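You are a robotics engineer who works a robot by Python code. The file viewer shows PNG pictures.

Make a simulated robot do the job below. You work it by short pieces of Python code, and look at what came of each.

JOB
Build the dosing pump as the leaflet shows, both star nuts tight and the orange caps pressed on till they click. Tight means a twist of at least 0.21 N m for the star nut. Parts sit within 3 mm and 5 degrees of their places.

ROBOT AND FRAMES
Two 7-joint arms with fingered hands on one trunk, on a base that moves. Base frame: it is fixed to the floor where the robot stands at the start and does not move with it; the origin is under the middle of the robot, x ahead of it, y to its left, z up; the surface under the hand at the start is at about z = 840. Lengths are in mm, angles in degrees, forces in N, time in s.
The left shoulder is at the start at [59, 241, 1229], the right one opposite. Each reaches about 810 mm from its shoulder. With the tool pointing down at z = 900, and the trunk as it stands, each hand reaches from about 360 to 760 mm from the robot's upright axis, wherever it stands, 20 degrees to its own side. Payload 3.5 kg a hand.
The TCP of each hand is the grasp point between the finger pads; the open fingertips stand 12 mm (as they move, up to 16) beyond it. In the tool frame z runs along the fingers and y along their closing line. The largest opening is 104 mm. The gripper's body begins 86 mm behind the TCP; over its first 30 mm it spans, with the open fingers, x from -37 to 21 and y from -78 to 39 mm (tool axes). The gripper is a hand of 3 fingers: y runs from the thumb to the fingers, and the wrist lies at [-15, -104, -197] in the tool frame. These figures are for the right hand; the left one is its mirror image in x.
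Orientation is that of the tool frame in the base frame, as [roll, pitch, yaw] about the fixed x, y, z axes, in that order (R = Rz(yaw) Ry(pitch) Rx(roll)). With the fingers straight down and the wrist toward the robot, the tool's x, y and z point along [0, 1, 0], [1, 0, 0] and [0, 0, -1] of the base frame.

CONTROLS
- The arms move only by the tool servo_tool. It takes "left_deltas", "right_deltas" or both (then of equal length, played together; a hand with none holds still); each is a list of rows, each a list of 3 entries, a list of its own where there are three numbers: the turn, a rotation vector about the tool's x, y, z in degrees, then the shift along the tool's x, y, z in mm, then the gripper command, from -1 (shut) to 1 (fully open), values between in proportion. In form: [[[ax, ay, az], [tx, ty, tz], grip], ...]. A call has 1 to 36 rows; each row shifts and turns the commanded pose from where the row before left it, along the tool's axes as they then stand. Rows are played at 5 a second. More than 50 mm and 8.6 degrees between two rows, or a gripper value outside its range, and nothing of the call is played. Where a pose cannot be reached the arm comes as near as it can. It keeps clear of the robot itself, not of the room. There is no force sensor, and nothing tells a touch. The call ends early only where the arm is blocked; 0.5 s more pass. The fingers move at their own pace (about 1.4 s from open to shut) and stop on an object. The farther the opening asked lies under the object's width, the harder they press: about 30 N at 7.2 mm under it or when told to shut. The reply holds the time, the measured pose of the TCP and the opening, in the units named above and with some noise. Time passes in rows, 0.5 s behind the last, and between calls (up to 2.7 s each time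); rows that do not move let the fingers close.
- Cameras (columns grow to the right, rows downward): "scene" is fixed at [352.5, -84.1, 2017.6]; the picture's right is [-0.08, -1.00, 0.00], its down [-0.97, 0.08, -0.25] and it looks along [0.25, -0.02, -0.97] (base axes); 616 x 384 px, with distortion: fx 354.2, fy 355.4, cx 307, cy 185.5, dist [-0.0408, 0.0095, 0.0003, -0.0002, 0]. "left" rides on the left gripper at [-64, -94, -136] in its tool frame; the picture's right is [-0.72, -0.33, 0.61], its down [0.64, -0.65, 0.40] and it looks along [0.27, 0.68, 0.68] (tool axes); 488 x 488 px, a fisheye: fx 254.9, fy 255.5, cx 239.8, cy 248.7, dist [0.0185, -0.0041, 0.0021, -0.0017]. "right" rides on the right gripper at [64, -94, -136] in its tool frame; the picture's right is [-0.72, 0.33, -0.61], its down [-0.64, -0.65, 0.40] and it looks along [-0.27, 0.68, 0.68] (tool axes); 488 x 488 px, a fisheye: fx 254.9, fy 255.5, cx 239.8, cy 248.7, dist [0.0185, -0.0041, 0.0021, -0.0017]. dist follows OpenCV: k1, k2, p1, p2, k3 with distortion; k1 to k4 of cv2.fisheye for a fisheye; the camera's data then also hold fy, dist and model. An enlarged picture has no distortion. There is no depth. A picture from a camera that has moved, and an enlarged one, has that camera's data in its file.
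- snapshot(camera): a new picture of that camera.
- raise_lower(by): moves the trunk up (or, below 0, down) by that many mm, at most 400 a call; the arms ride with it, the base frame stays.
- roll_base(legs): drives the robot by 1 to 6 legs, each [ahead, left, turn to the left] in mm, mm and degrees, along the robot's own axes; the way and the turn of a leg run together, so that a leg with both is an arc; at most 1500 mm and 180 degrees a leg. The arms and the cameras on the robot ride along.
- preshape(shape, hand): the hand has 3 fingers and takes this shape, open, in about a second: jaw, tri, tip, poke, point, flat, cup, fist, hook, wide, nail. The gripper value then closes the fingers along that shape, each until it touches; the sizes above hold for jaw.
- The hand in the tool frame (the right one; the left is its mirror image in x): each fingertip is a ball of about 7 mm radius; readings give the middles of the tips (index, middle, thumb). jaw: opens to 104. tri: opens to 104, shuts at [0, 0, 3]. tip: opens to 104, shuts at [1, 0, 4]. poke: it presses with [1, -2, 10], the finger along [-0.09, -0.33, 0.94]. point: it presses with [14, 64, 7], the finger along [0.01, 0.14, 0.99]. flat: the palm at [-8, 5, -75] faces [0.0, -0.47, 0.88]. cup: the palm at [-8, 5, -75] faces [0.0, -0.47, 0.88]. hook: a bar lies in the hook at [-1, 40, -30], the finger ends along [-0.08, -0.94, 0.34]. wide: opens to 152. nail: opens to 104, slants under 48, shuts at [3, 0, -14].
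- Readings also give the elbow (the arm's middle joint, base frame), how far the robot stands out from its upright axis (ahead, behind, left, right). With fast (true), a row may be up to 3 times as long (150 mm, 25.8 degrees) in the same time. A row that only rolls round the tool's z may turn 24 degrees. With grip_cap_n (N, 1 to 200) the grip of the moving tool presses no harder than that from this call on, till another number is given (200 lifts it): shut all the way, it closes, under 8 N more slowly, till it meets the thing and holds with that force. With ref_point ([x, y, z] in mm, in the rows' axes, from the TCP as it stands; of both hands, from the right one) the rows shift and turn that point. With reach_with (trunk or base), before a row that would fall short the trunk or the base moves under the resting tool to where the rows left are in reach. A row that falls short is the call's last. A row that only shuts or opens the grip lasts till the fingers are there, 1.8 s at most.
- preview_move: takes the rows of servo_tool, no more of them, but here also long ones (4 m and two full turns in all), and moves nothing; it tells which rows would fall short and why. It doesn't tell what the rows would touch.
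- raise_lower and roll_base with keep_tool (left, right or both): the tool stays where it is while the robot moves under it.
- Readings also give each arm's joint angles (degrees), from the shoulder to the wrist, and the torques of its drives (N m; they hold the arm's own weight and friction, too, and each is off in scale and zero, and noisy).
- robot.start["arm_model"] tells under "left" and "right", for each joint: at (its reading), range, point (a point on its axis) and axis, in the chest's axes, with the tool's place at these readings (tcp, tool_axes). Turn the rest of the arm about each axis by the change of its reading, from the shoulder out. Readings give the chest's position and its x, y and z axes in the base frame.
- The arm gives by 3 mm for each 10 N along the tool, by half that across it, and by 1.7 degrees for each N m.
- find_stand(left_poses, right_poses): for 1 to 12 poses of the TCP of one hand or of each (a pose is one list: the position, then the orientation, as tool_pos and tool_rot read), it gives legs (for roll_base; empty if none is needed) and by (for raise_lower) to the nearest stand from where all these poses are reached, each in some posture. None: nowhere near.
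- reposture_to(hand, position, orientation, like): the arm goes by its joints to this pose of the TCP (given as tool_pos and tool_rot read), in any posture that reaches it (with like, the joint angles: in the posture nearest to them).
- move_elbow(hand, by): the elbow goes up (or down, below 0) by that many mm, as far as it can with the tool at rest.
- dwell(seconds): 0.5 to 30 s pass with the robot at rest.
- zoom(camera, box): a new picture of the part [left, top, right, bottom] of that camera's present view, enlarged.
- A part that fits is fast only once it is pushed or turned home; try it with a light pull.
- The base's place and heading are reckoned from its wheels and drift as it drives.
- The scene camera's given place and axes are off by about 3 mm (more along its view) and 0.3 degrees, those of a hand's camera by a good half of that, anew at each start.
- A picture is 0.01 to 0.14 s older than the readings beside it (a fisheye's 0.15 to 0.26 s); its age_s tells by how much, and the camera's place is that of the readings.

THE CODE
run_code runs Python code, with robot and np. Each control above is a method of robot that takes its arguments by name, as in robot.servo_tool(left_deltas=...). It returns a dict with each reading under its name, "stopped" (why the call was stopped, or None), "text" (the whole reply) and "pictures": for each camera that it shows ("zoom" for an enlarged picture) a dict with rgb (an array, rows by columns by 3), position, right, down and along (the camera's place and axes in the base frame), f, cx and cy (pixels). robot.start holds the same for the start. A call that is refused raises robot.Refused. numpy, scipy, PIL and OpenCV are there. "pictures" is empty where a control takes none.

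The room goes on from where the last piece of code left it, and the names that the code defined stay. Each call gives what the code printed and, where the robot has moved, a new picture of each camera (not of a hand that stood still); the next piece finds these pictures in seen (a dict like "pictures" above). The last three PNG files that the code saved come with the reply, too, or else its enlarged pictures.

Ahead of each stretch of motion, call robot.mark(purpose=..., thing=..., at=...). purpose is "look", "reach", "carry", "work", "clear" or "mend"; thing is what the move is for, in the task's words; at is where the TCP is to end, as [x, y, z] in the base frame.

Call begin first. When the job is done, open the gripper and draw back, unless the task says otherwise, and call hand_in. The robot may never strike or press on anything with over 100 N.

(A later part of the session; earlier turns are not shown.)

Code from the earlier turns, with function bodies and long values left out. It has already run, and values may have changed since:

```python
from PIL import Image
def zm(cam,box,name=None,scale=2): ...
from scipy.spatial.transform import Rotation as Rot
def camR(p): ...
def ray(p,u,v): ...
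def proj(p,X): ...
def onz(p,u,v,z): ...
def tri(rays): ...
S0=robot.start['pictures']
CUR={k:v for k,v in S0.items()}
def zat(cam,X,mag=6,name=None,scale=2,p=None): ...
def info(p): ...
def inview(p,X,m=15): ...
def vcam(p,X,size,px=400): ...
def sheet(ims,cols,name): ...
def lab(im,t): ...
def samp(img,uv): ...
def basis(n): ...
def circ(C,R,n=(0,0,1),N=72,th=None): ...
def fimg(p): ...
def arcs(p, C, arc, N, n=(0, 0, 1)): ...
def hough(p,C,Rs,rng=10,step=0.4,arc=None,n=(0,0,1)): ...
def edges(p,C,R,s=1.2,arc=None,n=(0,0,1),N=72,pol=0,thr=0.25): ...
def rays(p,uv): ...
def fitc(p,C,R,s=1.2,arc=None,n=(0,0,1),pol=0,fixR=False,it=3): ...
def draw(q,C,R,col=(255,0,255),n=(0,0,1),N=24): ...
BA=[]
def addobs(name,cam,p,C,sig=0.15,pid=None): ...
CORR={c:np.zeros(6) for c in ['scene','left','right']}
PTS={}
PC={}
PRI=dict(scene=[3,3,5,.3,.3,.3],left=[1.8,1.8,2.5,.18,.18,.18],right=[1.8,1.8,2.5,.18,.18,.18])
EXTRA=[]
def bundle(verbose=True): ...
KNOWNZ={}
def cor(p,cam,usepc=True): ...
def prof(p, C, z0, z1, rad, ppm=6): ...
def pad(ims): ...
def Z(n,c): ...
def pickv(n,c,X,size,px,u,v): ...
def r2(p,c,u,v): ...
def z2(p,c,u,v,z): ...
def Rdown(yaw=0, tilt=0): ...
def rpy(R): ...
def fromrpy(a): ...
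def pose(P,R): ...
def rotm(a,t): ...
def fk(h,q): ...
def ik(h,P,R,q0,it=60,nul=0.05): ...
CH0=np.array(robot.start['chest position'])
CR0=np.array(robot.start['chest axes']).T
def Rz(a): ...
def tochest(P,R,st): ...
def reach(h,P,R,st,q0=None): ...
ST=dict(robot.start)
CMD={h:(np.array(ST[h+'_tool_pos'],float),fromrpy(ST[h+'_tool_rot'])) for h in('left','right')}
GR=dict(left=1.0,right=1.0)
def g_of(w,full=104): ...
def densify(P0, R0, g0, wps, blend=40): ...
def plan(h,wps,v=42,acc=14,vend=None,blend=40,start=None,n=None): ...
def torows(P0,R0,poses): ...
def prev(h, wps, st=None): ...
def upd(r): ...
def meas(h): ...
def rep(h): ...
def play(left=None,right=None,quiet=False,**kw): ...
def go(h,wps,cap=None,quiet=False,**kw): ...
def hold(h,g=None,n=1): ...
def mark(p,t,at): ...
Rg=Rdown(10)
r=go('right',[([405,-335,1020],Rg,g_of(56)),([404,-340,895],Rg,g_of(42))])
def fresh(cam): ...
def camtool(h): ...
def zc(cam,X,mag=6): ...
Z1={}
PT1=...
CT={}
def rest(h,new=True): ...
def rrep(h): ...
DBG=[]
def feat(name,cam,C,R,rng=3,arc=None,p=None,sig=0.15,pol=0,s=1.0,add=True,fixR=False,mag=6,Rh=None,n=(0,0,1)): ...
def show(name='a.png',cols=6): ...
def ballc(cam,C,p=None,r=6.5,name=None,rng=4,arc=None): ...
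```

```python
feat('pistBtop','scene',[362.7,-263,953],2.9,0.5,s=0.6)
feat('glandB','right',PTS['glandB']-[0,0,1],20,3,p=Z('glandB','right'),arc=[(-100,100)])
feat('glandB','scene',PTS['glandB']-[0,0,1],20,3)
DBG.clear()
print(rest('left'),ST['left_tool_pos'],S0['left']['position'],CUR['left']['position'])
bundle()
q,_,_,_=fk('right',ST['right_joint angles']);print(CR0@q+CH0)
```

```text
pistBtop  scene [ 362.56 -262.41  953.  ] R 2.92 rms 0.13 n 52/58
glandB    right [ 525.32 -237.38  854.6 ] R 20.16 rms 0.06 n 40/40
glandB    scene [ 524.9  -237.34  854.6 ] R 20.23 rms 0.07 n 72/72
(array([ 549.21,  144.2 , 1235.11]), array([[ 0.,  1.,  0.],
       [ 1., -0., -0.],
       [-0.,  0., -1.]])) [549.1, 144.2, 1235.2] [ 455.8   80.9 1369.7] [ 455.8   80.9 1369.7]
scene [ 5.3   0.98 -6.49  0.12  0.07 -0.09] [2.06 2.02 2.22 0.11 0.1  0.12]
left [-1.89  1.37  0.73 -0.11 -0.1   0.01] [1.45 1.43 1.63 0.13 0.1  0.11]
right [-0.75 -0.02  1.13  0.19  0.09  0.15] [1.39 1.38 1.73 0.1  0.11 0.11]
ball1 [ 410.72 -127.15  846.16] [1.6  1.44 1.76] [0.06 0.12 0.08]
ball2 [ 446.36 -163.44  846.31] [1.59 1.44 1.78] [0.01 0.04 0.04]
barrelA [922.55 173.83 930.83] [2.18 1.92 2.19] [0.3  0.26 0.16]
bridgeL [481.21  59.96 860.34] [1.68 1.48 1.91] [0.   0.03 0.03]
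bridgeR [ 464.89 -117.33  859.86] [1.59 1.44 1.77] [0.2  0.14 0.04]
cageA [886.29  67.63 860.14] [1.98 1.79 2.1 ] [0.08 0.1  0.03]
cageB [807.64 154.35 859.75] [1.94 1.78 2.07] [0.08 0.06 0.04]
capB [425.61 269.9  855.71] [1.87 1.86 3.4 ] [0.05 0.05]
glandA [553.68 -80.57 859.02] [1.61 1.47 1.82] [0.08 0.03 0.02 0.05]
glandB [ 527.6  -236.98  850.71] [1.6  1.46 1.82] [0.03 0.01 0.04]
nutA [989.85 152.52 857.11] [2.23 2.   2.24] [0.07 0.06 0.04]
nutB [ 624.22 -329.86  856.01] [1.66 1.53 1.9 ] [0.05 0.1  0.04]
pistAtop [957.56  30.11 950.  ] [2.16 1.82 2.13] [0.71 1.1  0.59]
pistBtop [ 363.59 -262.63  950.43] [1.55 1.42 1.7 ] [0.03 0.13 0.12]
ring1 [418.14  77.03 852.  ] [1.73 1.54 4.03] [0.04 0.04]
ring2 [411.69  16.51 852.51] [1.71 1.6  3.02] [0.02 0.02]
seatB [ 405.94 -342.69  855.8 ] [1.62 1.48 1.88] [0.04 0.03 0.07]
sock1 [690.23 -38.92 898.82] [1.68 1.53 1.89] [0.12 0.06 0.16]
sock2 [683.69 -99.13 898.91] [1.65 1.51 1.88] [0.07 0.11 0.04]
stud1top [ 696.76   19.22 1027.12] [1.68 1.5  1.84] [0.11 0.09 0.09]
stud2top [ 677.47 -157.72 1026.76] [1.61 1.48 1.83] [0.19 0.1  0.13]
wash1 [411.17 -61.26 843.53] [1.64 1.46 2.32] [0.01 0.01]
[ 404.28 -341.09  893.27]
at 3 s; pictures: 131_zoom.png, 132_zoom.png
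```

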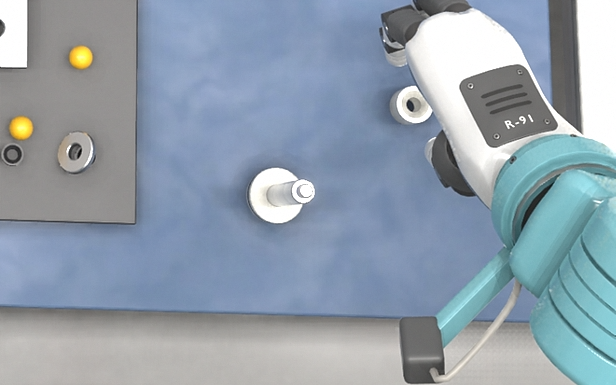

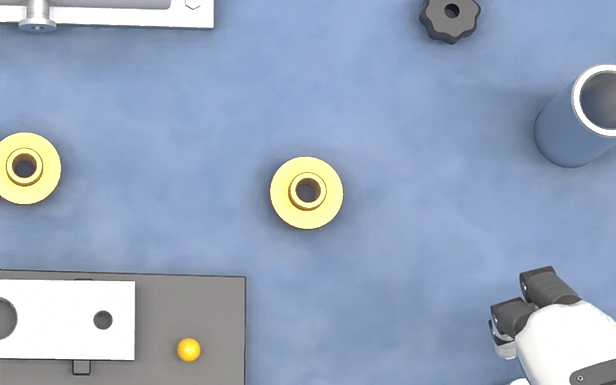

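```python
upd(robot.dwell(seconds=0.5));rep('right');P,R=rrep('right')
def tipsW(h):
    P,R=rest(h,False);return P+np.array(ST[h+'_fingertips'])@R.T
def drawball(q,C,r,col=(255,0,255)): draw(q,C,r,col,n=q['position']-C,N=36)
T=tipsW('right');ims=[]
for C in T:
    p=zc('right',C);q=vcam(p,C,36,480);drawball(q,C,7);ims.append(q['rgb'])
sheet(ims,3,'a.png')
```

```text
right t 3.2 pos [ 404.5 -340.3  894. ] err [ 0.5 -0.3 -1. ] rot err [ 0.05 -0.3   0.1 ] w 40.6 
  tips [[6.2, 28.3, 4.6], [-10.3, 28.9, 4.6], [0.7, -29.1, 2.8]] q [44.4, 84.6, -66.6, 127.0, -142.0, 43.1, -127.3] 
  tq [6.45, 6.09, 5.3, 1.62, -0.41, -0.37, 0.13] chest [38.7, 0.3, 1230.8] stopped None
right rest [ 405.69 -340.55  892.67] err [ 1.69 -0.55 -2.33] rot [-0.07 -0.22 -0.02]
at 3 s; pictures: scene, a.png
```

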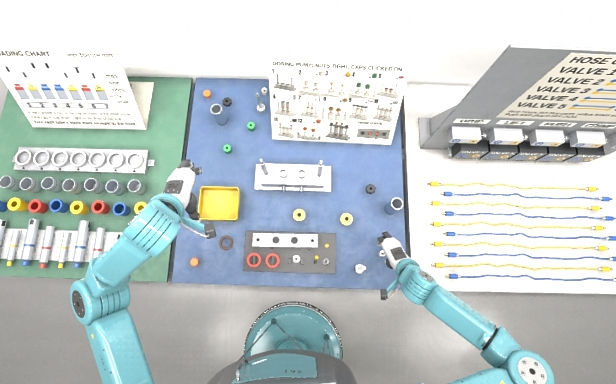

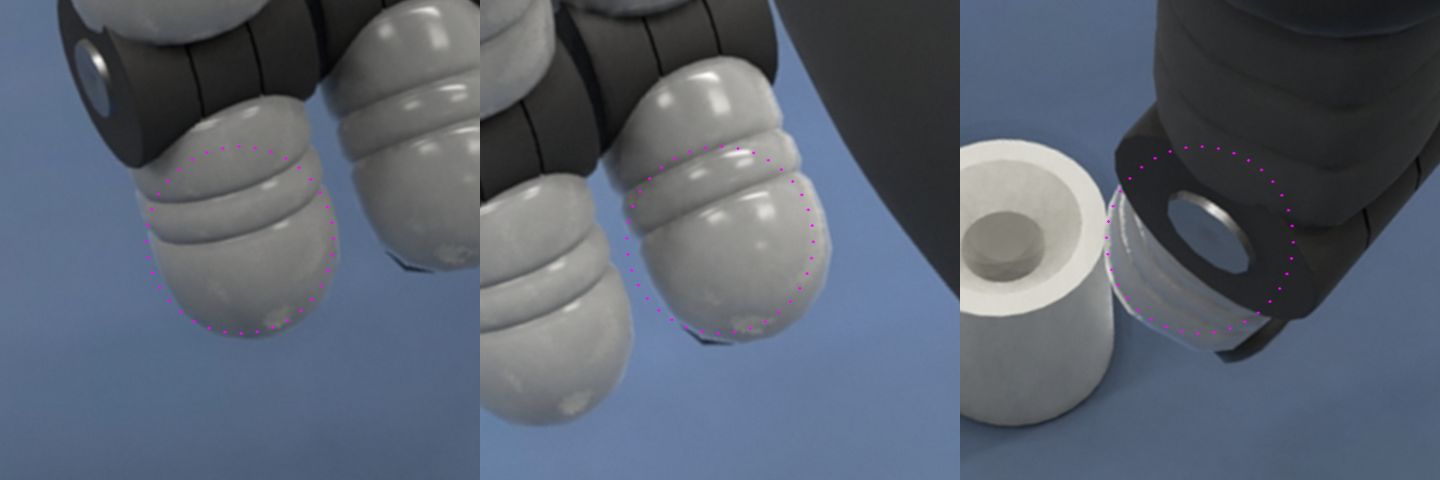

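```python
CT['right']=(np.array([63.75,-95,-136.2]),CT['right'][1])
PN=np.array([.6,.6,.6,.06,.06,.06])
READ={}
def note_read(h):
    p=CUR[h];READ[(h,)+tuple(np.round(p['position'],1))]=meas(h)
READ[('right',)+tuple(np.round(S0['right']['position'],1))]=(np.array(robot.start['right_tool_pos']),fromrpy(robot.start['right_tool_rot']))
READ[('left',)+tuple(np.round(S0['left']['position'],1))]=(np.array(robot.start['left_tool_pos']),fromrpy(robot.start['left_tool_rot']))
READ[('right',)+tuple(np.round(Z1['seatB']['position0'],1))]=meas('right')
H,RH=rest('right')
tgt=PTS['seatB']+[0,0,-2]-Rg@[-2,0.5,0]
Pc=CMD['right'][0]+tgt-H;print(H,tgt,Pc)
ps=plan('right',[(Pc+[0,0,15],Rg),(Pc,Rg)],v=14,acc=8,vend=3)
play(right=ps+[(Pc,Rg,-1)],grip_cap_n=8)
H,RH=rrep('right');note_read('right')
p=zc('right',PTS['seatB'],4);q=vcam(p,PTS['seatB'],60,720);draw(q,PTS['seatB'],10)
for C in tipsW('right'):drawball(q,C,7,(0,255,0))
Image.fromarray(q['rgb']).save('a.png')
```

```text
[ 405.14 -340.9   892.47] [ 405.1 -340.8  853.8] [ 403.96 -339.91  856.33]
right t 6.6 pos [ 404.9 -340.1  855.9] err [ 0.94 -0.19 -0.43] rot err [ 0.05 -0.3   0.1 ] w 12.4 
  tips [[7.5, 12.7, 3.7], [-11.1, 13.3, 4.4], [-0.2, -14.4, 3.7]] q [40.7, 81.0, -68.4, 122.7, -149.2, 40.2, -123.9] 
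  tq [6.16, 6.02, 5.04, 1.79, -0.41, -0.35, 0.13] chest [38.7, 0.3, 1230.8] stopped None
right rest [ 404.78 -338.97  855.75] err [ 0.82  0.93 -0.58] rot [ 0.05 -0.32 -0.  ]
at 7 s; pictures: scene, right, a.png
```

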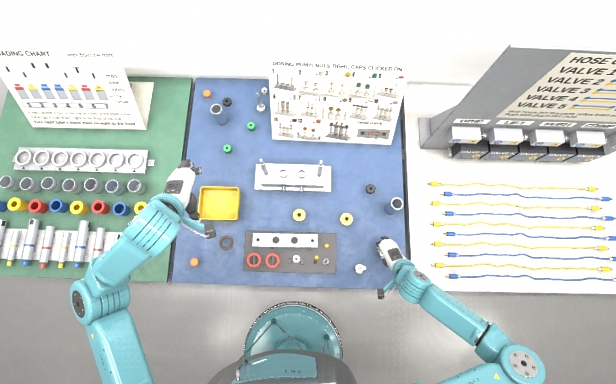

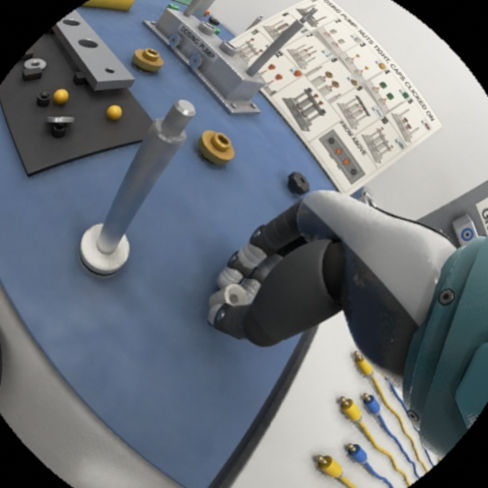

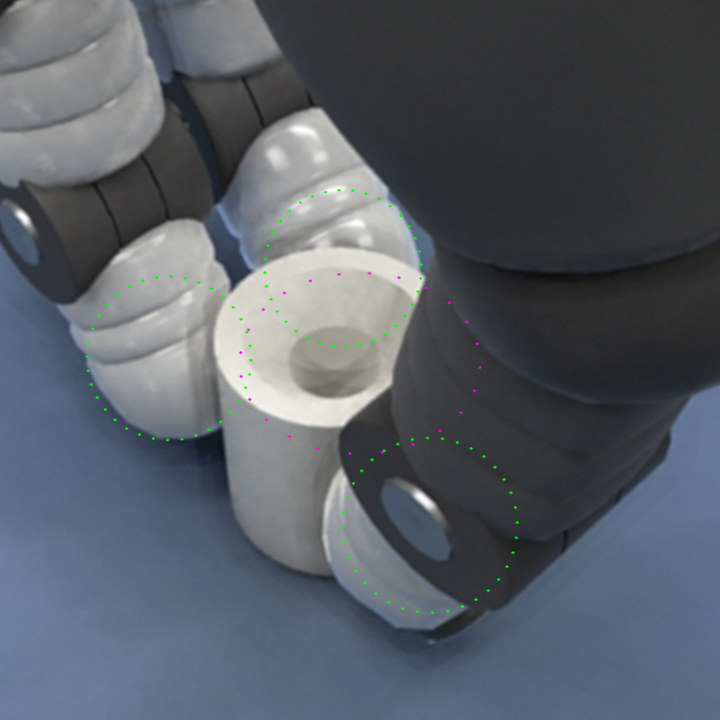

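```python
feat('pistBtop','right',PTS['pistBtop'],2.7,3)
feat('nutB','right',PTS['nutB'],4.05,4)
feat('glandB','right',PTS['glandB'],20,4,arc=[(-100,100)])
feat('glandA','right',PTS['glandA'],7,4)
for n in('ball1','ball2'): ballc('right',PTS[n],name=n,r=6.4)
bundle(['pistBtop','seatB','sock2'])
def truecam(pid,h):
    b=[b for b in BA if b['pid']==pid][0];t=CORR[h]+PC.get(pid,0)
    return b['o']+b['R']@t[:3],b['R']@Rot.from_rotvec(np.radians(t[3:])).as_matrix()
for pid,(P,R) in READ.items():
    if pid in PC:
        o,Rc=truecam(pid,pid[0]);print(pid,PC[pid],'cam in read tool',R.T@(o-P),'given',R.T@(np.array(pid[1:])-P))
show()
```

```text
pistBtop  right [ 366.49 -259.04  950.43] R 3.84 rms 0.10 n 52/60
nutB      right [ 631.07 -328.37  856.01] R 4.11 rms 0.13 n 69/69
glandB    right [ 532.58 -233.32  850.71] R 20.66 rms 0.05 n 40/40
glandA    right [555.73 -75.99 859.02] R 8.02 rms 0.19 n 49/60
ball1     right [ 410.61 -124.35  849.29] R 6.51 rms 0.11 n 71/72
ball2     right [ 446.59 -160.55  849.14] R 6.47 rms 0.10 n 68/72
scene [ 4.97  0.55 -2.4   0.02  0.12 -0.06] [2.13 2.02 2.44 0.11 0.11 0.12]
left [-0.79  1.14  0.24 -0.1  -0.01  0.04] [1.41 1.43 1.65 0.13 0.11 0.12]
right [-0.24 -0.34  0.48  0.12  0.08  0.18] [1.39 1.41 1.72 0.11 0.11 0.12]
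pistBtop [ 362.86 -261.92  952.73] [1.6  1.5  1.79] [0.26 0.18 0.09 0.23]
seatB [ 404.68 -341.48  859.14] [1.71 1.63 2.03] [0.06 0.05 0.11]
sock2 [680.93 -99.64 901.51] [1.81 1.58 2.02] [0.08 0.1  0.02]
('right', np.float64(325.9), np.float64(-150.4), np.float64(1300.4)) [-0.49 -0.14  0.45  0.01  0.02 -0.03] cam in read tool [  64.09  -94.89 -135.12] given [  63.5  -95.6 -136. ]
('left', np.float64(455.8), np.float64(80.9), np.float64(1369.7)) [-0.09  0.12  0.01 -0.01 -0.    0.  ] cam in read tool [ -61.79  -93.53 -134.62] given [ -63.3   -93.16 -134.76]
('right', np.float64(299.9), np.float64(-294.5), np.float64(1028.0)) [ 0.25 -0.95 -1.7   0.03 -0.01  0.03] cam in read tool [  64.59  -94.23 -135.85] given [  63.43  -94.24 -134.5 ]
('right', np.float64(299.4), np.float64(-292.8), np.float64(991.4)) [ 0.18  1.2   0.67 -0.02 -0.    0.02] cam in read tool [  64.25  -94.66 -134.83] given [  65.07  -94.86 -136.  ]
at 7 s; pictures: a.png
```

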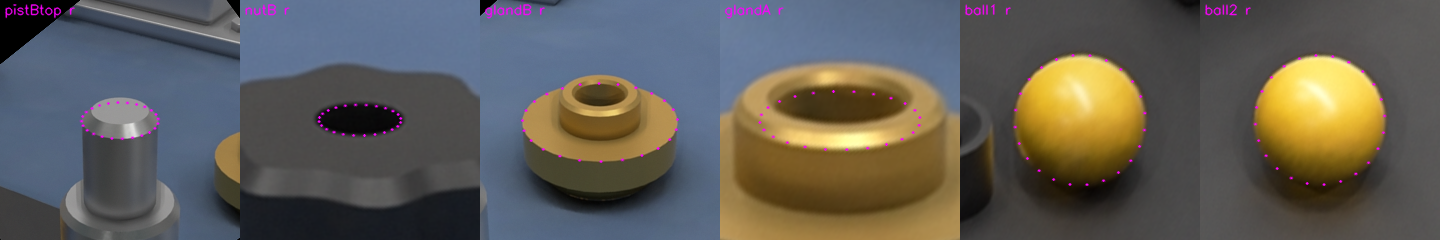

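```python
CT['right']=(np.array([64.,-94,-136]),CT['right'][1]);CT['left']=(np.array([-64.,-94,-136]),CT['left'][1])
pid3=list(READ)[3]
BA[:]=[b for b in BA if not(b['pid']==pid3 and b['name'] in('pistBtop','glandA'))]
def Rfromcam(h,Rc):
    U,_,Vt=np.linalg.svd(Rc@CT[h][1].T);return U@Vt
W2O=[np.eye(3),np.zeros(3)]   # odometry -> world:  Xw = R@Xo + t
def o2w(P,R=None): return (W2O[0]@np.array(P,float)+W2O[1]) if R is None else (W2O[0]@P+W2O[1],W2O[0]@R)
def w2o(P,R=None): return (W2O[0].T@(np.array(P,float)-W2O[1])) if R is None else (W2O[0].T@(np.array(P,float)-W2O[1]),W2O[0].T@R)
EPOCH=[0]
for b in BA:
    b['ep']=0
    if b['cam']!='scene':
        h=b['cam'];b['o']=READ[b['pid']][0]+Rfromcam(h,b['R'])@CT[h][0]
def cor(p,cam,usepc=True):
    q=dict(p)
    if 'pid' not in p:
        q['pid']=(cam,)+tuple(np.round(np.array(p['position'],float),1));q['R0']=camR(p);q['ep']=EPOCH[0] if cam!='scene' else 0
        if cam=='scene':q['o0']=np.array(p['position'],float)
        else:
            if q['pid'] not in READ:READ[q['pid']]=meas(cam)
            q['o0']=READ[q['pid']][0]+Rfromcam(cam,q['R0'])@CT[cam][0]
    t=CORR[cam]+(PC.get(q['pid'],0) if usepc else 0)
    R=q['R0']@Rot.from_rotvec(np.radians(t[3:])).as_matrix();o=q['o0']+q['R0']@t[:3]
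    Re,te=epT(q['ep']);R=Re@R;o=Re@o+te
    q.update(position=o,right=R[:,0],down=R[:,1],along=R[:,2],cam=cam)
    return q
EP={0:np.zeros(6)};EPC=np.array([600.,-50,900])
def epT(e,x=None):
    x=EP[e] if x is None else x
    R=Rot.from_rotvec(np.radians(x[3:])).as_matrix();return R,EPC-R@EPC+x[:3]
def o2w(P,R=None):
    Re,te=epT(EPOCH[0]);return Re@np.array(P,float)+te if R is None else (Re@np.array(P,float)+te,Re@R)
def w2o(P,R=None):
    Re,te=epT(EPOCH[0]);return Re.T@(np.array(P,float)-te) if R is None else (Re.T@(np.array(P,float)-te),Re.T@R)
def addobs(name,cam,p,C,sig=0.15):
    d=camR(p).T@(np.array(C)-p['position']);d/=np.linalg.norm(d)
    BA[:]=[b for b in BA if not(b['name']==name and b['pid']==p['pid'])]
    BA.append(dict(cam=cam,o=p['o0'],R=p['R0'],d=d,name=name,pid=p['pid'],sig=sig,X=np.array(C),ep=p['ep']))
def drop(name,cam=None):
    for i in range(len(BA)-1,-1,-1):
        if BA[i]['name']==name and (cam is None or BA[i]['cam']==cam): BA.pop(i);return
PN=np.array([.4,.4,.4,.05,.05,.05]);EPS=np.array([15,15,.5,.05,.05,2.])
from scipy.sparse import lil_matrix
def bundle(verbose=(),quiet=False):
    names=sorted({b['name'] for b in BA});names=[n for n in names if sum(b['name']==n for b in BA)>1 or n in KNOWNZ]
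    B=[b for b in BA if b['name'] in names];eps=sorted(EP)
    pids=sorted({b['pid'] for b in B if b['cam']!='scene'},key=str);cams=['scene','left','right']
    ni=np.array([names.index(b['name']) for b in B]);ci=np.array([cams.index(b['cam']) for b in B]);pi=np.array([pids.index(b['pid']) if b['cam']!='scene' else len(pids) for b in B]);ei=np.array([eps.index(b['ep']) for b in B])
    O=np.array([b['o'] for b in B]);RR=np.array([b['R'] for b in B]);D=np.array([b['d'] for b in B]);sg=np.array([b['sig'] for b in B])
    X0=np.array([PTS.get(n,np.mean([b['X'] for b in B if b['name']==n],0)) for n in names])
    x=np.r_[np.concatenate([CORR[c] for c in cams]),np.concatenate([PC.get(p,np.zeros(6)) for p in pids]),np.concatenate([EP[e] for e in eps]),X0.ravel()]
    pr=np.concatenate([PRI[c] for c in cams]);a=18;b_=a+6*len(pids);c_=b_+6*len(eps)
    es=np.array([EPS if e else EPS*1e-4 for e in eps])
    def res(x,full=False):
        cc=x[:18].reshape(3,6);pc=np.r_[x[a:b_].reshape(-1,6),np.zeros((1,6))];ee=x[b_:c_].reshape(-1,6);X=x[c_:].reshape(-1,3)
        t=cc[ci]+pc[pi];Re=Rot.from_rotvec(np.radians(ee[ei,3:]))
        o=Re.apply(O+np.einsum('nij,nj->ni',RR,t[:,:3])-EPC)+EPC+ee[ei,:3];d=Re.apply(np.einsum('nij,nj->ni',RR,Rot.from_rotvec(np.radians(t[:,3:])).apply(D)))
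        e=np.cross(X[ni]-o,d)
        if full:return e
        ex=[(X[names.index(n)][2]-z)/s for n,(z,s) in KNOWNZ.items() if n in names];P=dict(zip(names,X))
        for f in EXTRA:
            try: ex+=list(np.atleast_1d(f(P)))
            except KeyError: pass
        return np.r_[(e/sg[:,None]).ravel(),x[:18]/pr,(pc[:-1]/PN).ravel(),(ee/es).ravel(),ex]
    for it in range(5):
        r0=res(x)
        if it in(0,2):J=np.stack([(res(x+np.eye(1,len(x),k)[0]*1e-4)-r0)/1e-4 for k in range(len(x))],1)
        w=np.ones(len(r0))
        if it:en=np.linalg.norm(r0[:3*len(B)].reshape(-1,3),axis=1);w[:3*len(B)]=np.repeat(1/(1+(en/2.5)**2),3)
        A=(J.T*w)@J+1e-8*np.eye(len(x));x=x-np.linalg.solve(A,(J.T*w)@r0)
    sd=np.sqrt(np.diag(np.linalg.inv(A)))
    for i,c in enumerate(cams):
        CORR[c]=x[6*i:6*i+6]
        if not quiet:print(c,CORR[c],sd[6*i:6*i+6])
    for i,p in enumerate(pids):PC[p]=x[a+6*i:a+6+6*i]
    for i,e in enumerate(eps):EP[e]=x[b_+6*i:b_+6+6*i]*(e>0)
    if EPOCH[0]:print('epoch',EP[EPOCH[0]],sd[c_-6:c_])
    e=np.linalg.norm(res(x,True),axis=1)
    for i,n in enumerate(names):
        k=c_+3*i;PTS[n]=x[k:k+3]
        if verbose is True or n in verbose:print(n,PTS[n],sd[k:k+3],e[ni==i][-6:])
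    bad=[(B[i]['name'],B[i]['cam'],round(e[i],2)) for i in range(len(B)) if e[i]>3.5*sg[i]]
    if bad:print('bad',bad)
    lp=BA[-1]['pid']
    if lp in PC:print('last pose corr',PC[lp])
# fingertip sightings tie the right camera to the tool: done later through held parts
def hand(h,new=False):
    # TCP pose in the world frame
    p=fresh(h) if new else CUR[h];q=cor(p,h);t=PC.get(q['pid'],np.zeros(6));R=Rfromcam(h,q['R0'])
    dR=q['R0']@Rot.from_rotvec(np.radians(t[3:])).as_matrix()@q['R0'].T
    o=q['o0']+q['R0']@t[:3];R=dR@R
    return o2w(o-R@CT[h][0],R)
def tipsW(h):
    P,R=hand(h);return P+np.array(ST[h+'_fingertips'])@R.T
def zc(cam,X,mag=6): return cor(zat(cam,X,mag,p=cor(CUR[cam],cam)),cam)
for k in PC:PC[k]=np.zeros(6)
bundle(True);print(PC)
```

```text
scene [ 4.27  0.75 -2.24  0.03  0.17 -0.06] [1.79 1.98 2.05 0.1  0.09 0.11]
left [-0.93  0.76  1.56 -0.15  0.02  0.05] [1.3  1.33 1.58 0.12 0.1  0.11]
right [-0.1   0.02 -0.41  0.05  0.08  0.12] [1.32 1.32 1.64 0.09 0.11 0.1 ]
ball1 [ 409.55 -127.5   850.8 ] [1.52 1.36 1.66] [0.1  0.12 0.09 0.08]
ball2 [ 444.91 -163.56  850.88] [1.51 1.36 1.67] [0.05 0.05 0.05 0.05]
barrelA [918.3  170.91 933.13] [2.1  1.81 2.08] [0.26 0.25 0.15]
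bridgeL [479.77  58.16 864.46] [1.59 1.39 1.81] [0.01 0.03 0.03]
bridgeR [ 463.39 -117.79  864.19] [1.51 1.36 1.67] [0.19 0.15 0.04]
cageA [882.05  65.42 863.13] [1.89 1.68 1.98] [0.06 0.08 0.02]
cageB [804.   151.59 862.86] [1.84 1.67 1.96] [0.08 0.06 0.04]
capB [424.77 266.56 859.82] [1.76 1.76 3.33] [0.05 0.05]
glandA [551.55 -81.39 863.17] [1.53 1.38 1.71] [0.09 0.01 0.02 0.03]
glandB [ 525.52 -236.66  855.08] [1.52 1.38 1.7 ] [0.03 0.02 0.04 0.04]
nutA [985.03 149.63 859.74] [2.13 1.88 2.11] [0.08 0.07 0.05]
nutB [ 621.39 -328.98  860.15] [1.58 1.45 1.77] [0.04 0.08 0.06 0.04]
pistAtop [953.38  28.36 952.05] [2.02 1.72 2.02] [0.46 1.33 0.52]
pistBtop [ 362.88 -261.84  954.3 ] [1.48 1.33 1.61] [0.04 0.14 0.11]
ring1 [417.16  75.15 856.31] [1.64 1.45 3.99] [0.03 0.03]
ring2 [410.7   15.09 856.92] [1.63 1.51 2.96] [0.03 0.03]
seatB [ 404.66 -341.5   860.33] [1.55 1.41 1.78] [0.05 0.02 0.07]
sock1 [687.25 -40.14 902.22] [1.6  1.43 1.78] [0.11 0.05 0.16]
sock2 [680.71 -99.91 902.38] [1.57 1.42 1.78] [0.06 0.09 0.03]
stud1top [ 694.01   17.69 1029.56] [1.61 1.4  1.75] [0.07 0.08 0.07]
stud2top [ 674.7  -157.91 1029.43] [1.54 1.39 1.73] [0.19 0.11 0.13]
wash1 [410.09 -62.11 848.11] [1.55 1.37 2.24] [0.02 0.02]
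last pose corr [-0.24  0.4   0.35 -0.02  0.01 -0.04]
{('left', np.float64(455.8), np.float64(80.9), np.float64(1369.7)): array([-0.05,  0.04,  0.04, -0.01,  0.  ,  0.  ]), ('right', np.float64(325.9), np.float64(-150.4), np.float64(1300.4)): array([-0.18,  0.03,  0.11,  0.01,  0.01,  0.  ]), ('right', np.float64(299.9), np.float64(-294.5), np.float64(1028.0)): array([ 0.42, -0.43, -0.48,  0.01, -0.01,  0.04]), ('right', np.float64(299.4), np.float64(-292.8), np.float64(991.4)): array([-0.24,  0.4 ,  0.35, -0.02,  0.01, -0.04])}
at 7 s; pictures: none, as the robot has not moved
```

```python
def intool(h,X): P,R=hand(h);return R.T@(np.array(X)-P)
def fromtool(h,x): P,R=hand(h);return P+R@np.array(x,float)
p=zc('right',PTS['seatB']-[0,0,8],5)
ft=feat('top','right',[404.5,-340,860.3],9.8,2,p=p,arc=(-200,0),add=False)
fb=feat('bot','right',[404.5,-340,840.3],9.8,2,p=p,arc=(-85,-5),add=False,fixR=True)
print(intool('right',ft['C']),intool('right',fb['C']))
q=vcam(p,PTS['seatB']-[0,0,8],50,720);draw(q,ft['C'],ft['R']);draw(q,ft['C']-[0,0,20],9.9,(0,255,0),N=48)
for C in tipsW('right'):drawball(q,C,7,(0,0,255))
Image.fromarray(q['rgb']).save('b.png');show()
```

```text
top       right [ 406.15 -342.1   860.3 ] R 9.87 rms 0.06 n 39/39
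bot       right [ 405.79 -342.41  840.3 ] R 9.80 rms 0.02 n 16/16
[-1.94  1.03 -4.93] [-2.17  0.52 15.07]
at 7 s; pictures: b.png, a.png
```

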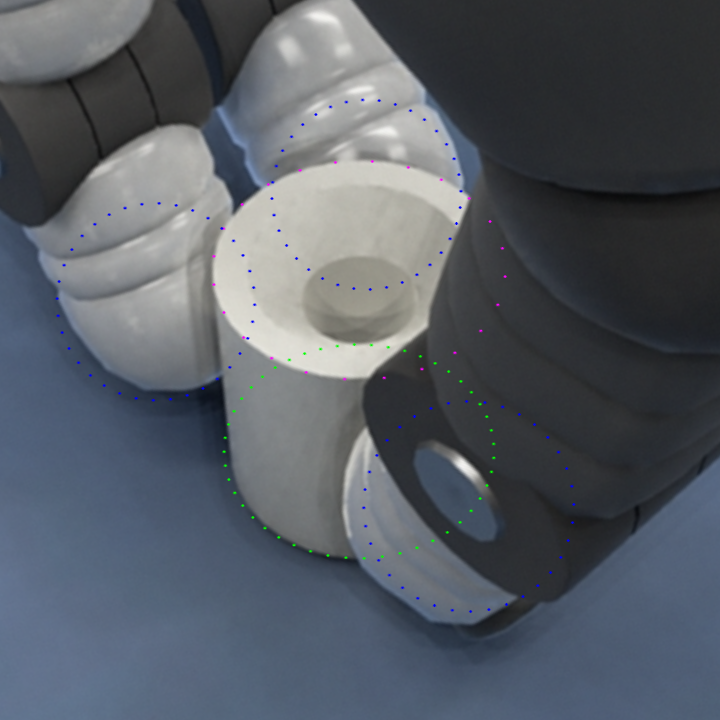

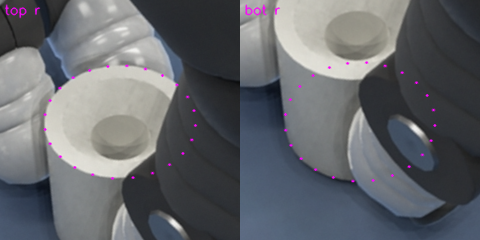

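```python
ax=PTS['stud1top']-PTS['stud2top'];PY=np.degrees(np.arctan2(ax[1],ax[0]))-90;print('pump yaw',PY,np.linalg.norm(ax),np.linalg.norm(PTS['sock1']-PTS['sock2']))
NV=Rz(PY)@[1,0,0];LV=Rz(PY)@[0,1,0];UP=np.array([0,0,1.])
def gow(h,wps,**kw):
    # waypoints in the world frame
    w2=[]
    for w in wps:
        if len(w)>1 and w[1] is not None:P,R=w2o(w[0],w[1])
        else:P,R=w2o(w[0]),None
        w2.append((P,R,w[2] if len(w)>2 else None))
    return w2
def cmdw(h): return o2w(*CMD[h])
Rp=Rdown(PY);off=np.array([-2.1,0.6,15.1])
T=PTS['sock2']+[0,0,12]-Rp@off
P0=cmdw('right')[0]
wps=[(P0+[0,0,70],Rg),(T-NV*110+UP*60,Rp),(T+UP*35,Rp),(T,Rp)]
print(prev('right',wps)['text'])
mark('carry','white valve seat',T-UP*17)
go('right',gow('right',wps),vend=5);
```

```text
pump yaw -6.277096636195282 176.65508620542326 60.123167284989556
every row is in reach
right fingertips at the last pose, as now bent (base frame): [[694.0, -93.0, 925.0], [692.0, -111.0, 925.0], [665.0, -97.0, 926.0]]
right t 10.6 pos [680.7 -98.3 928.9] err [ 0.35 -0.55 -0.58] rot err [-0.   -0.   -0.02] w 12.8 
  tips [[6.8, 12.2, 4.1], [-11.1, 13.3, 4.4], [0.5, -14.0, 3.4]] q [77.4, 9.7, -73.0, 53.4, -142.1, 65.4, -126.1] 
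  tq [15.72, -1.46, 4.2, 2.05, -0.64, -0.49, 0.18] chest [38.7, 0.3, 1231.0] stopped None
at 11 s; pictures: scene, right
```

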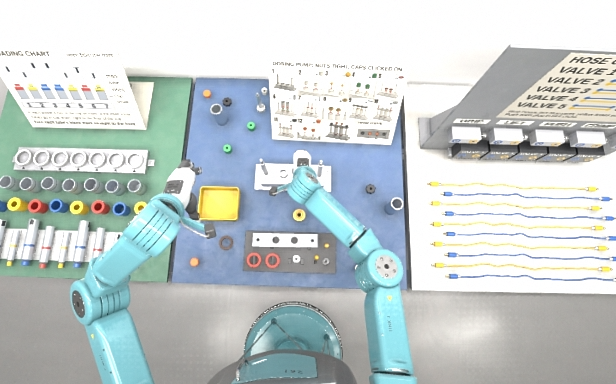

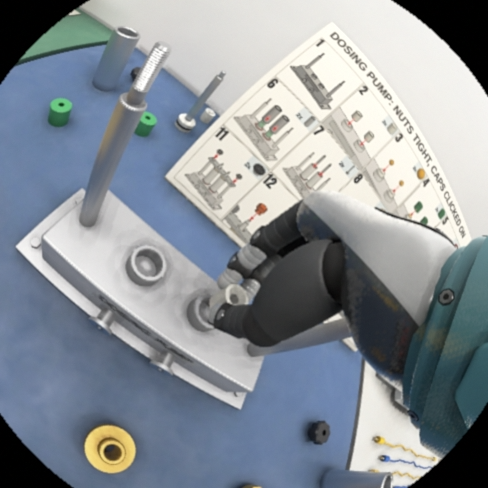

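```python
fresh('right');fresh('left')
feat('sock1','right',PTS['sock1'],11.15,2)
feat('glandA','right',PTS['glandA'],6.9,2)
feat('cageB','right',PTS['cageB'],3.7,3)
feat('cageA','right',PTS['cageA'],3.7,3)
feat('nutB','right',PTS['nutB'],4.1,3)
f2=feat('sock2','right',PTS['sock2'],11.15,2,arc=(-110,30),add=False,fixR=True)
bundle(['sock1','sock2','cageA','cageB'])
p=zc('right',PTS['sock2']+[0,0,15],4)
ft=feat('top','right',fromtool('right',[-1.94,1,-4.93]),9.87,1.5,p=p,arc=(-200,0),add=False)
print(intool('right',ft['C']))
q=vcam(p,PTS['sock2']+[0,0,15],60,720);draw(q,ft['C'],ft['R']);draw(q,ft['C']-[0,0,20],9.9,(0,255,0),N=48);draw(q,PTS['sock2'],11.15,(255,0,0),N=48)
p=zc('left',PTS['sock2']+[0,0,15],6);q2=vcam(p,PTS['sock2']+[0,0,15],60,720);draw(q2,ft['C'],ft['R']);draw(q2,ft['C']-[0,0,20],9.9,(0,255,0),N=48);draw(q2,PTS['sock2'],11.15,(255,0,0),N=48)
sheet([q['rgb'],q2['rgb']],2,'b.png');show()
```

```text
sock1     right [685.29 -40.91 902.22] R 11.03 rms 0.02 n 72/72
glandA    right [550.92 -81.79 863.17] R 6.93 rms 0.12 n 72/72
cageB     right [801.42 149.48 862.86] R 3.73 rms 0.13 n 68/72
cageA     right [878.66  63.77 863.13] R 3.75 rms 0.13 n 72/72
nutB      right [ 620.27 -326.55  860.15] R 3.98 rms 0.12 n 70/72
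sock2     right [ 678.17 -100.67  902.38] R 11.15 rms 0.16 n 22/28
scene [ 2.92  1.08 -1.39 -0.05  0.22 -0.07] [1.73 1.9  1.84 0.1  0.08 0.08]
left [-0.71  1.42  1.29 -0.23  0.1   0.05] [1.29 1.29 1.55 0.1  0.09 0.1 ]
right [-0.6  -0.57 -1.94 -0.08  0.06  0.02] [1.29 1.22 1.49 0.07 0.09 0.08]
cageA [879.95  65.51 862.29] [1.57 1.33 1.71] [0.06 0.08 0.03 0.05]
cageB [801.86 151.61 862.24] [1.56 1.39 1.68] [0.1  0.05 0.01 0.03]
sock1 [685.19 -39.92 902.24] [1.36 1.22 1.62] [0.11 0.07 0.14 0.03]
sock2 [678.68 -99.58 902.46] [1.33 1.2  1.62] [0.05 0.07 0.02]
last pose corr [ 0.25 -0.5  -0.35  0.01  0.04 -0.02]
top       right [681.54 -99.86 934.52] R 9.69 rms 0.13 n 39/40
[-1.62  0.82 -4.93]
at 11 s; pictures: b.png, a.png
```

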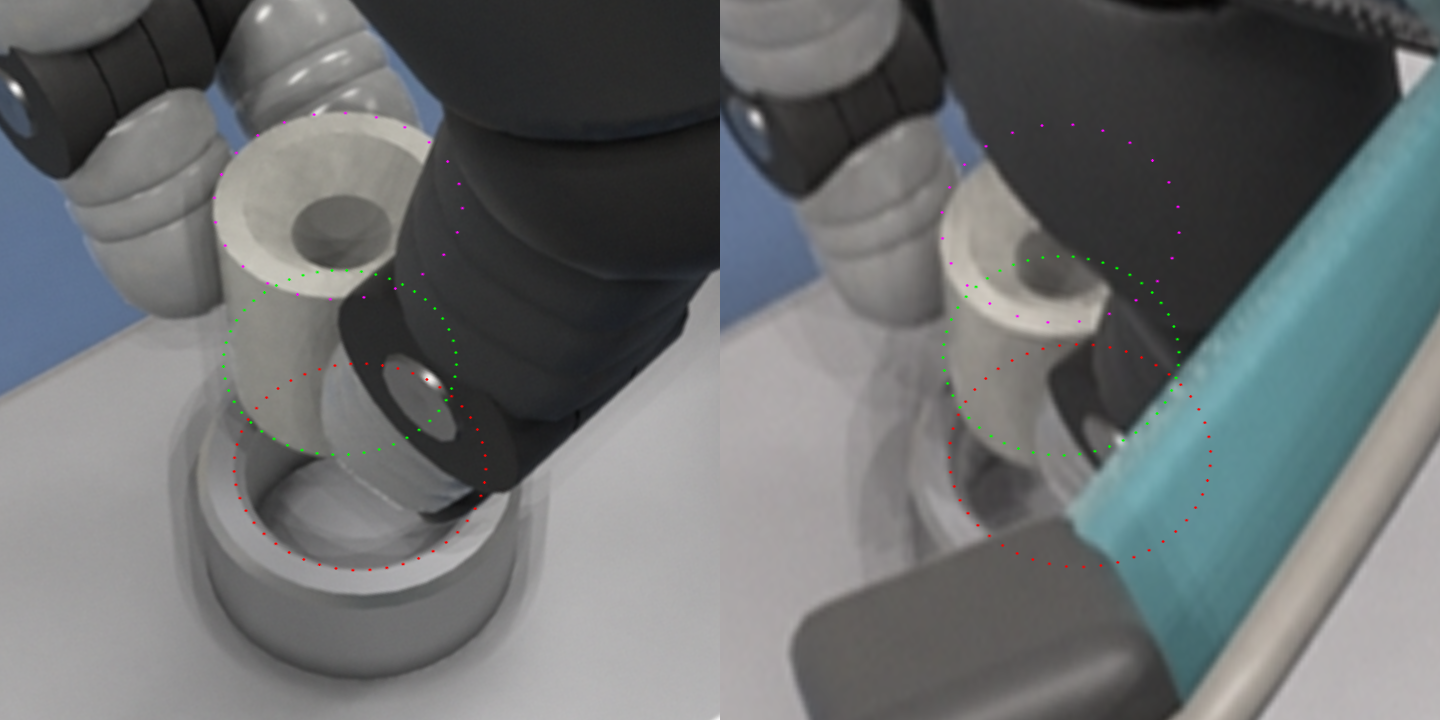

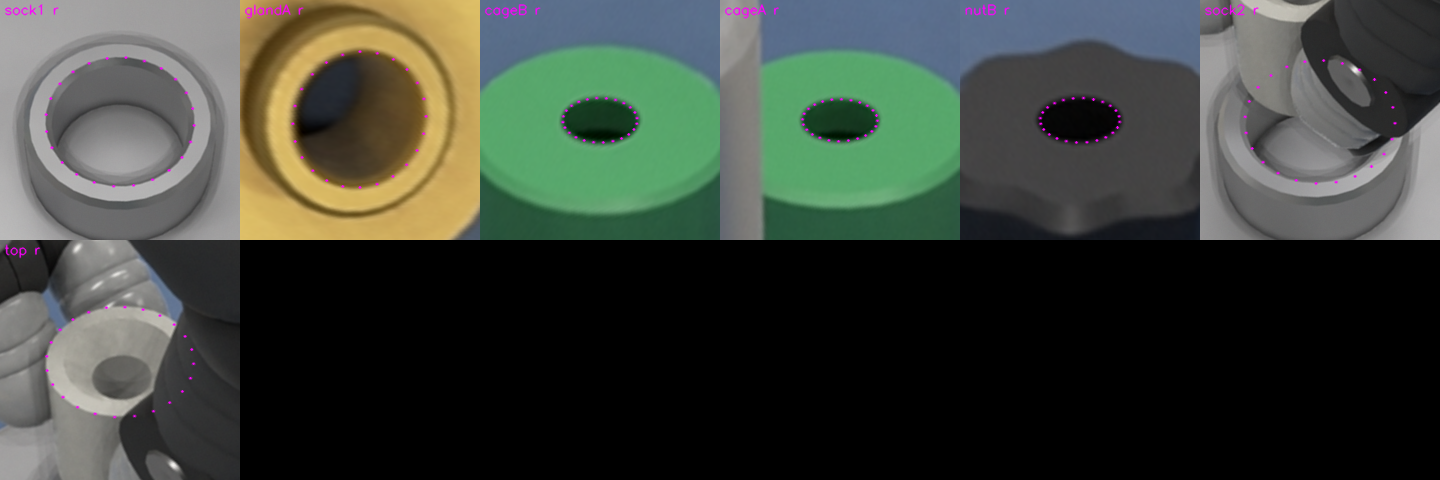

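```python
def handof(p):
    h=p['cam'];t=PC.get(p['pid'],np.zeros(6));R=Rfromcam(h,p['R0'])
    dR=p['R0']@Rot.from_rotvec(np.radians(t[3:])).as_matrix()@p['R0'].T
    o=p['o0']+p['R0']@t[:3];R=dR@R;Re,te=epT(p['ep']);return Re@(o-R@CT[h][0])+te,Re@R
ppick=cor(fb['p'],'right');print(PTS['seatB'])
zt=PTS['seatB'][2]
f0=feat('top','right',[404.5,-341,zt],9.87,2,p=ppick,arc=(-200,0),add=False)
P,R=handof(ppick);xt=R.T@(f0['C']-P);print('in tool at pick',xt)
p=zc('right',PTS['sock2']+[0,0,25],6)
ft=feat('top','right',fromtool('right',xt),f0['R'],0,p=p,arc=[(-200,-120),(-70,0)],add=False,s=0.6)
print(intool('right',ft['C']))
fb2=feat('bot','right',ft['C']-[0,0,20],9.85,0,p=p,arc=(-80,-15),add=False,fixR=True,s=0.8)
f2=feat('sock2','right',PTS['sock2'],11.03,0,arc=(-80,40),add=False,fixR=True,s=0.6)
pl=zc('left',ft['C'],6)
fl=feat('top','left',ft['C'],9.87,1.5,p=pl,arc=(-110,10),add=False,fixR=True)
print(tri([(p['position'],(ft['C']-p['position'])/np.linalg.norm(ft['C']-p['position'])),(pl['position'],(fl['C']-pl['position'])/np.linalg.norm(fl['C']-pl['position']))]))
print(hand('right')[0],cmdw('right')[0])
show()
```

```text
[ 402.89 -340.86  861.44]
top       right [ 404.29 -341.35  861.44] R 9.84 rms 0.06 n 39/39
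in tool at pick [-0.84 -0.4  -6.18]
top       right [680.64 -99.26 935.76] R 9.65 rms 0.13 n 30/30
[-1.12 -0.14 -6.18]
bot       right [679.82 -99.53 915.76] R 9.85 rms 0.02 n 13/13
sock2     right [678.62 -99.59 902.46] R 11.03 rms 0.15 n 19/23
top       left  [680.07 -98.69 935.76] R 9.87 rms 0.17 n 24/24
(array([678.23, -97.19, 939.33]), [0.01883384531489812, 0.018833845315132054])
[680.92 -98.16 929.58] [680.35 -97.75 929.48]
at 11 s; pictures: a.png
```

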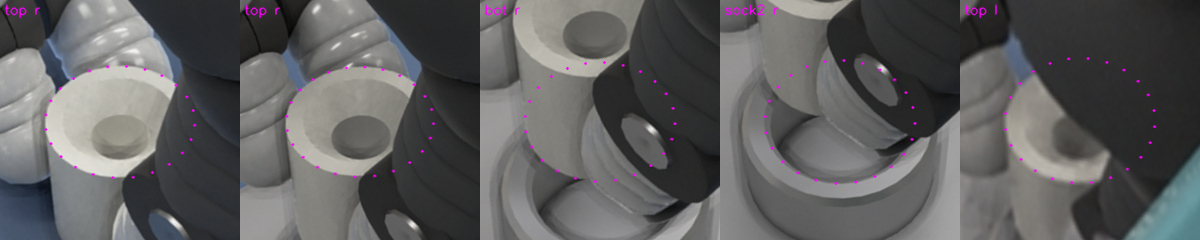

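```python
def rel(h,steps,cap=None,quiet=False):
    # steps: list of cumulative world offsets (dP[,g]) from the present command, one row each
    Re,_=epT(EPOCH[0]);P,R=CMD[h];g=GR[h];ps=[]
    for s in steps:
        if len(s)==2:d,g=s
        else:d=s
        ps.append((P+Re.T@np.array(d,float),R,g))
    return play(**{h:ps},quiet=quiet,**({'grip_cap_n':cap} if cap else {}))
d=np.array([-1.4,-0.1,0])
rel('right',[d*0.7+[0,0,-3],d+[0,0,-7],d+[0,0,-10.5],d+[0,0,-13],d+[0,0,-15],d+[0,0,-16]])
fresh('right')
p=zc('right',PTS['sock2']+[0,0,8],5)
ft=feat('top','right',fromtool('right',xt),9.8,0,p=p,arc=[(-200,-120),(-70,0)],add=False,s=0.8);print(intool('right',ft['C']))
f2=feat('sock2','right',PTS['sock2'],11.03,0,arc=(-70,-20),add=False,fixR=True,s=0.6,p=p)
q=vcam(p,PTS['sock2']+[0,0,8],50,720);draw(q,ft['C'],ft['R']);draw(q,PTS['sock2'],11.03,(255,0,0),N=48);Image.fromarray(q['rgb']).save('b.png');DBG.clear()
```

```text
right t 12.2 pos [678.7 -99.3 914.3] err [-0.25 -1.45  0.82] rot err [ 0.08 -0.21  0.08] w 11.6 
  tips [[6.8, 12.2, 4.1], [-10.8, 11.8, 4.4], [0.3, -15.2, 3.5]] q [76.1, 9.8, -73.7, 53.1, -142.9, 63.7, -125.3] 
  tq [13.29, -0.29, 3.25, 1.31, -0.27, 0.08, 0.03] chest [38.5, 0.4, 1231.1] stopped None
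top       right [ 678.59 -100.5   920.47] R 9.59 rms 0.09 n 29/30
[-1.19  0.04 -6.18]
sock2     right [ 680.27 -100.24  902.46] R 11.03 rms 0.08 n 5/5
at 12 s; pictures: scene, right, b.png
```

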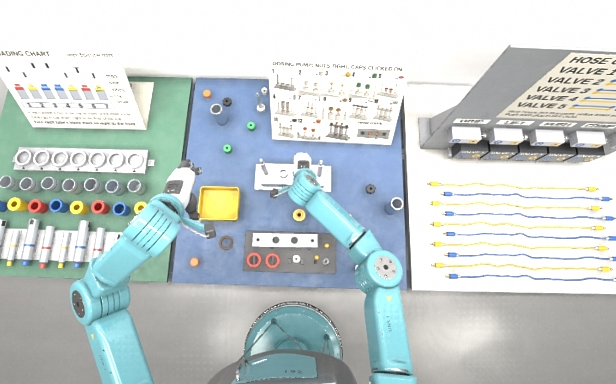

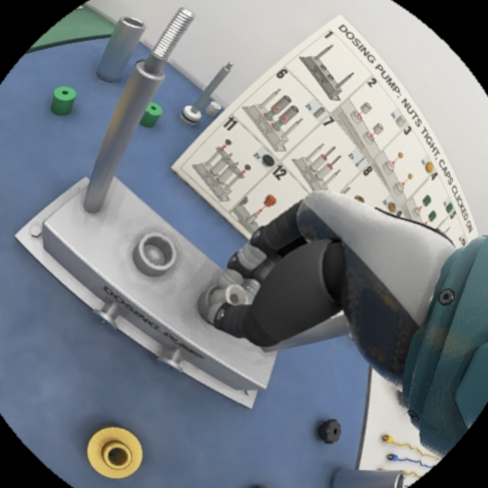

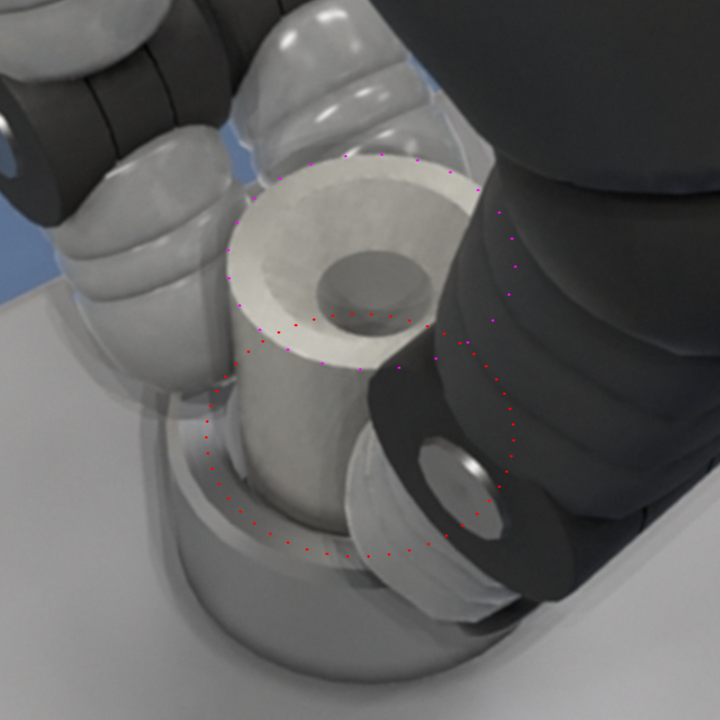

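```python
mark('clear','white valve seat',cmdw('right')[0]+[0,0,45])
g=g_of(32)
rel('right',[([0,0,0],g),([0,0,0],g),([0,0,6],g),([0,0,20],g),([0,0,35],g),([0,0,42],g)])
fresh('right')
feat('sock1','right',PTS['sock1'],11.05,2)
p=zc('right',PTS['sock2']+[0,0,3],6)
q=vcam(p,PTS['sock2']+[0,0,3],50,720);draw(q,PTS['sock2']+[0,0,7],9.85);draw(q,PTS['sock2'],11.03,(255,0,0),N=48);Image.fromarray(q['rgb']).save('b.png');DBG.clear()
```

```text
right t 14.8 pos [678.9 -99.2 955.2] err [-0.05 -1.35 -0.28] rot err [-0.01 -0.1  -0.02] w 32.3 
  tips [[6.4, 23.4, 4.0], [-10.9, 23.1, 3.7], [-0.2, -24.1, 3.0]] q [79.7, 11.3, -72.8, 56.9, -140.3, 68.6, -126.0] 
  tq [16.08, -0.96, 4.39, 2.02, -0.59, -0.36, 0.17] chest [38.6, 0.3, 1231.0] stopped None
sock1     right [685.36 -39.82 902.24] R 11.33 rms 0.02 n 72/72
at 15 s; pictures: scene, right, b.png
```

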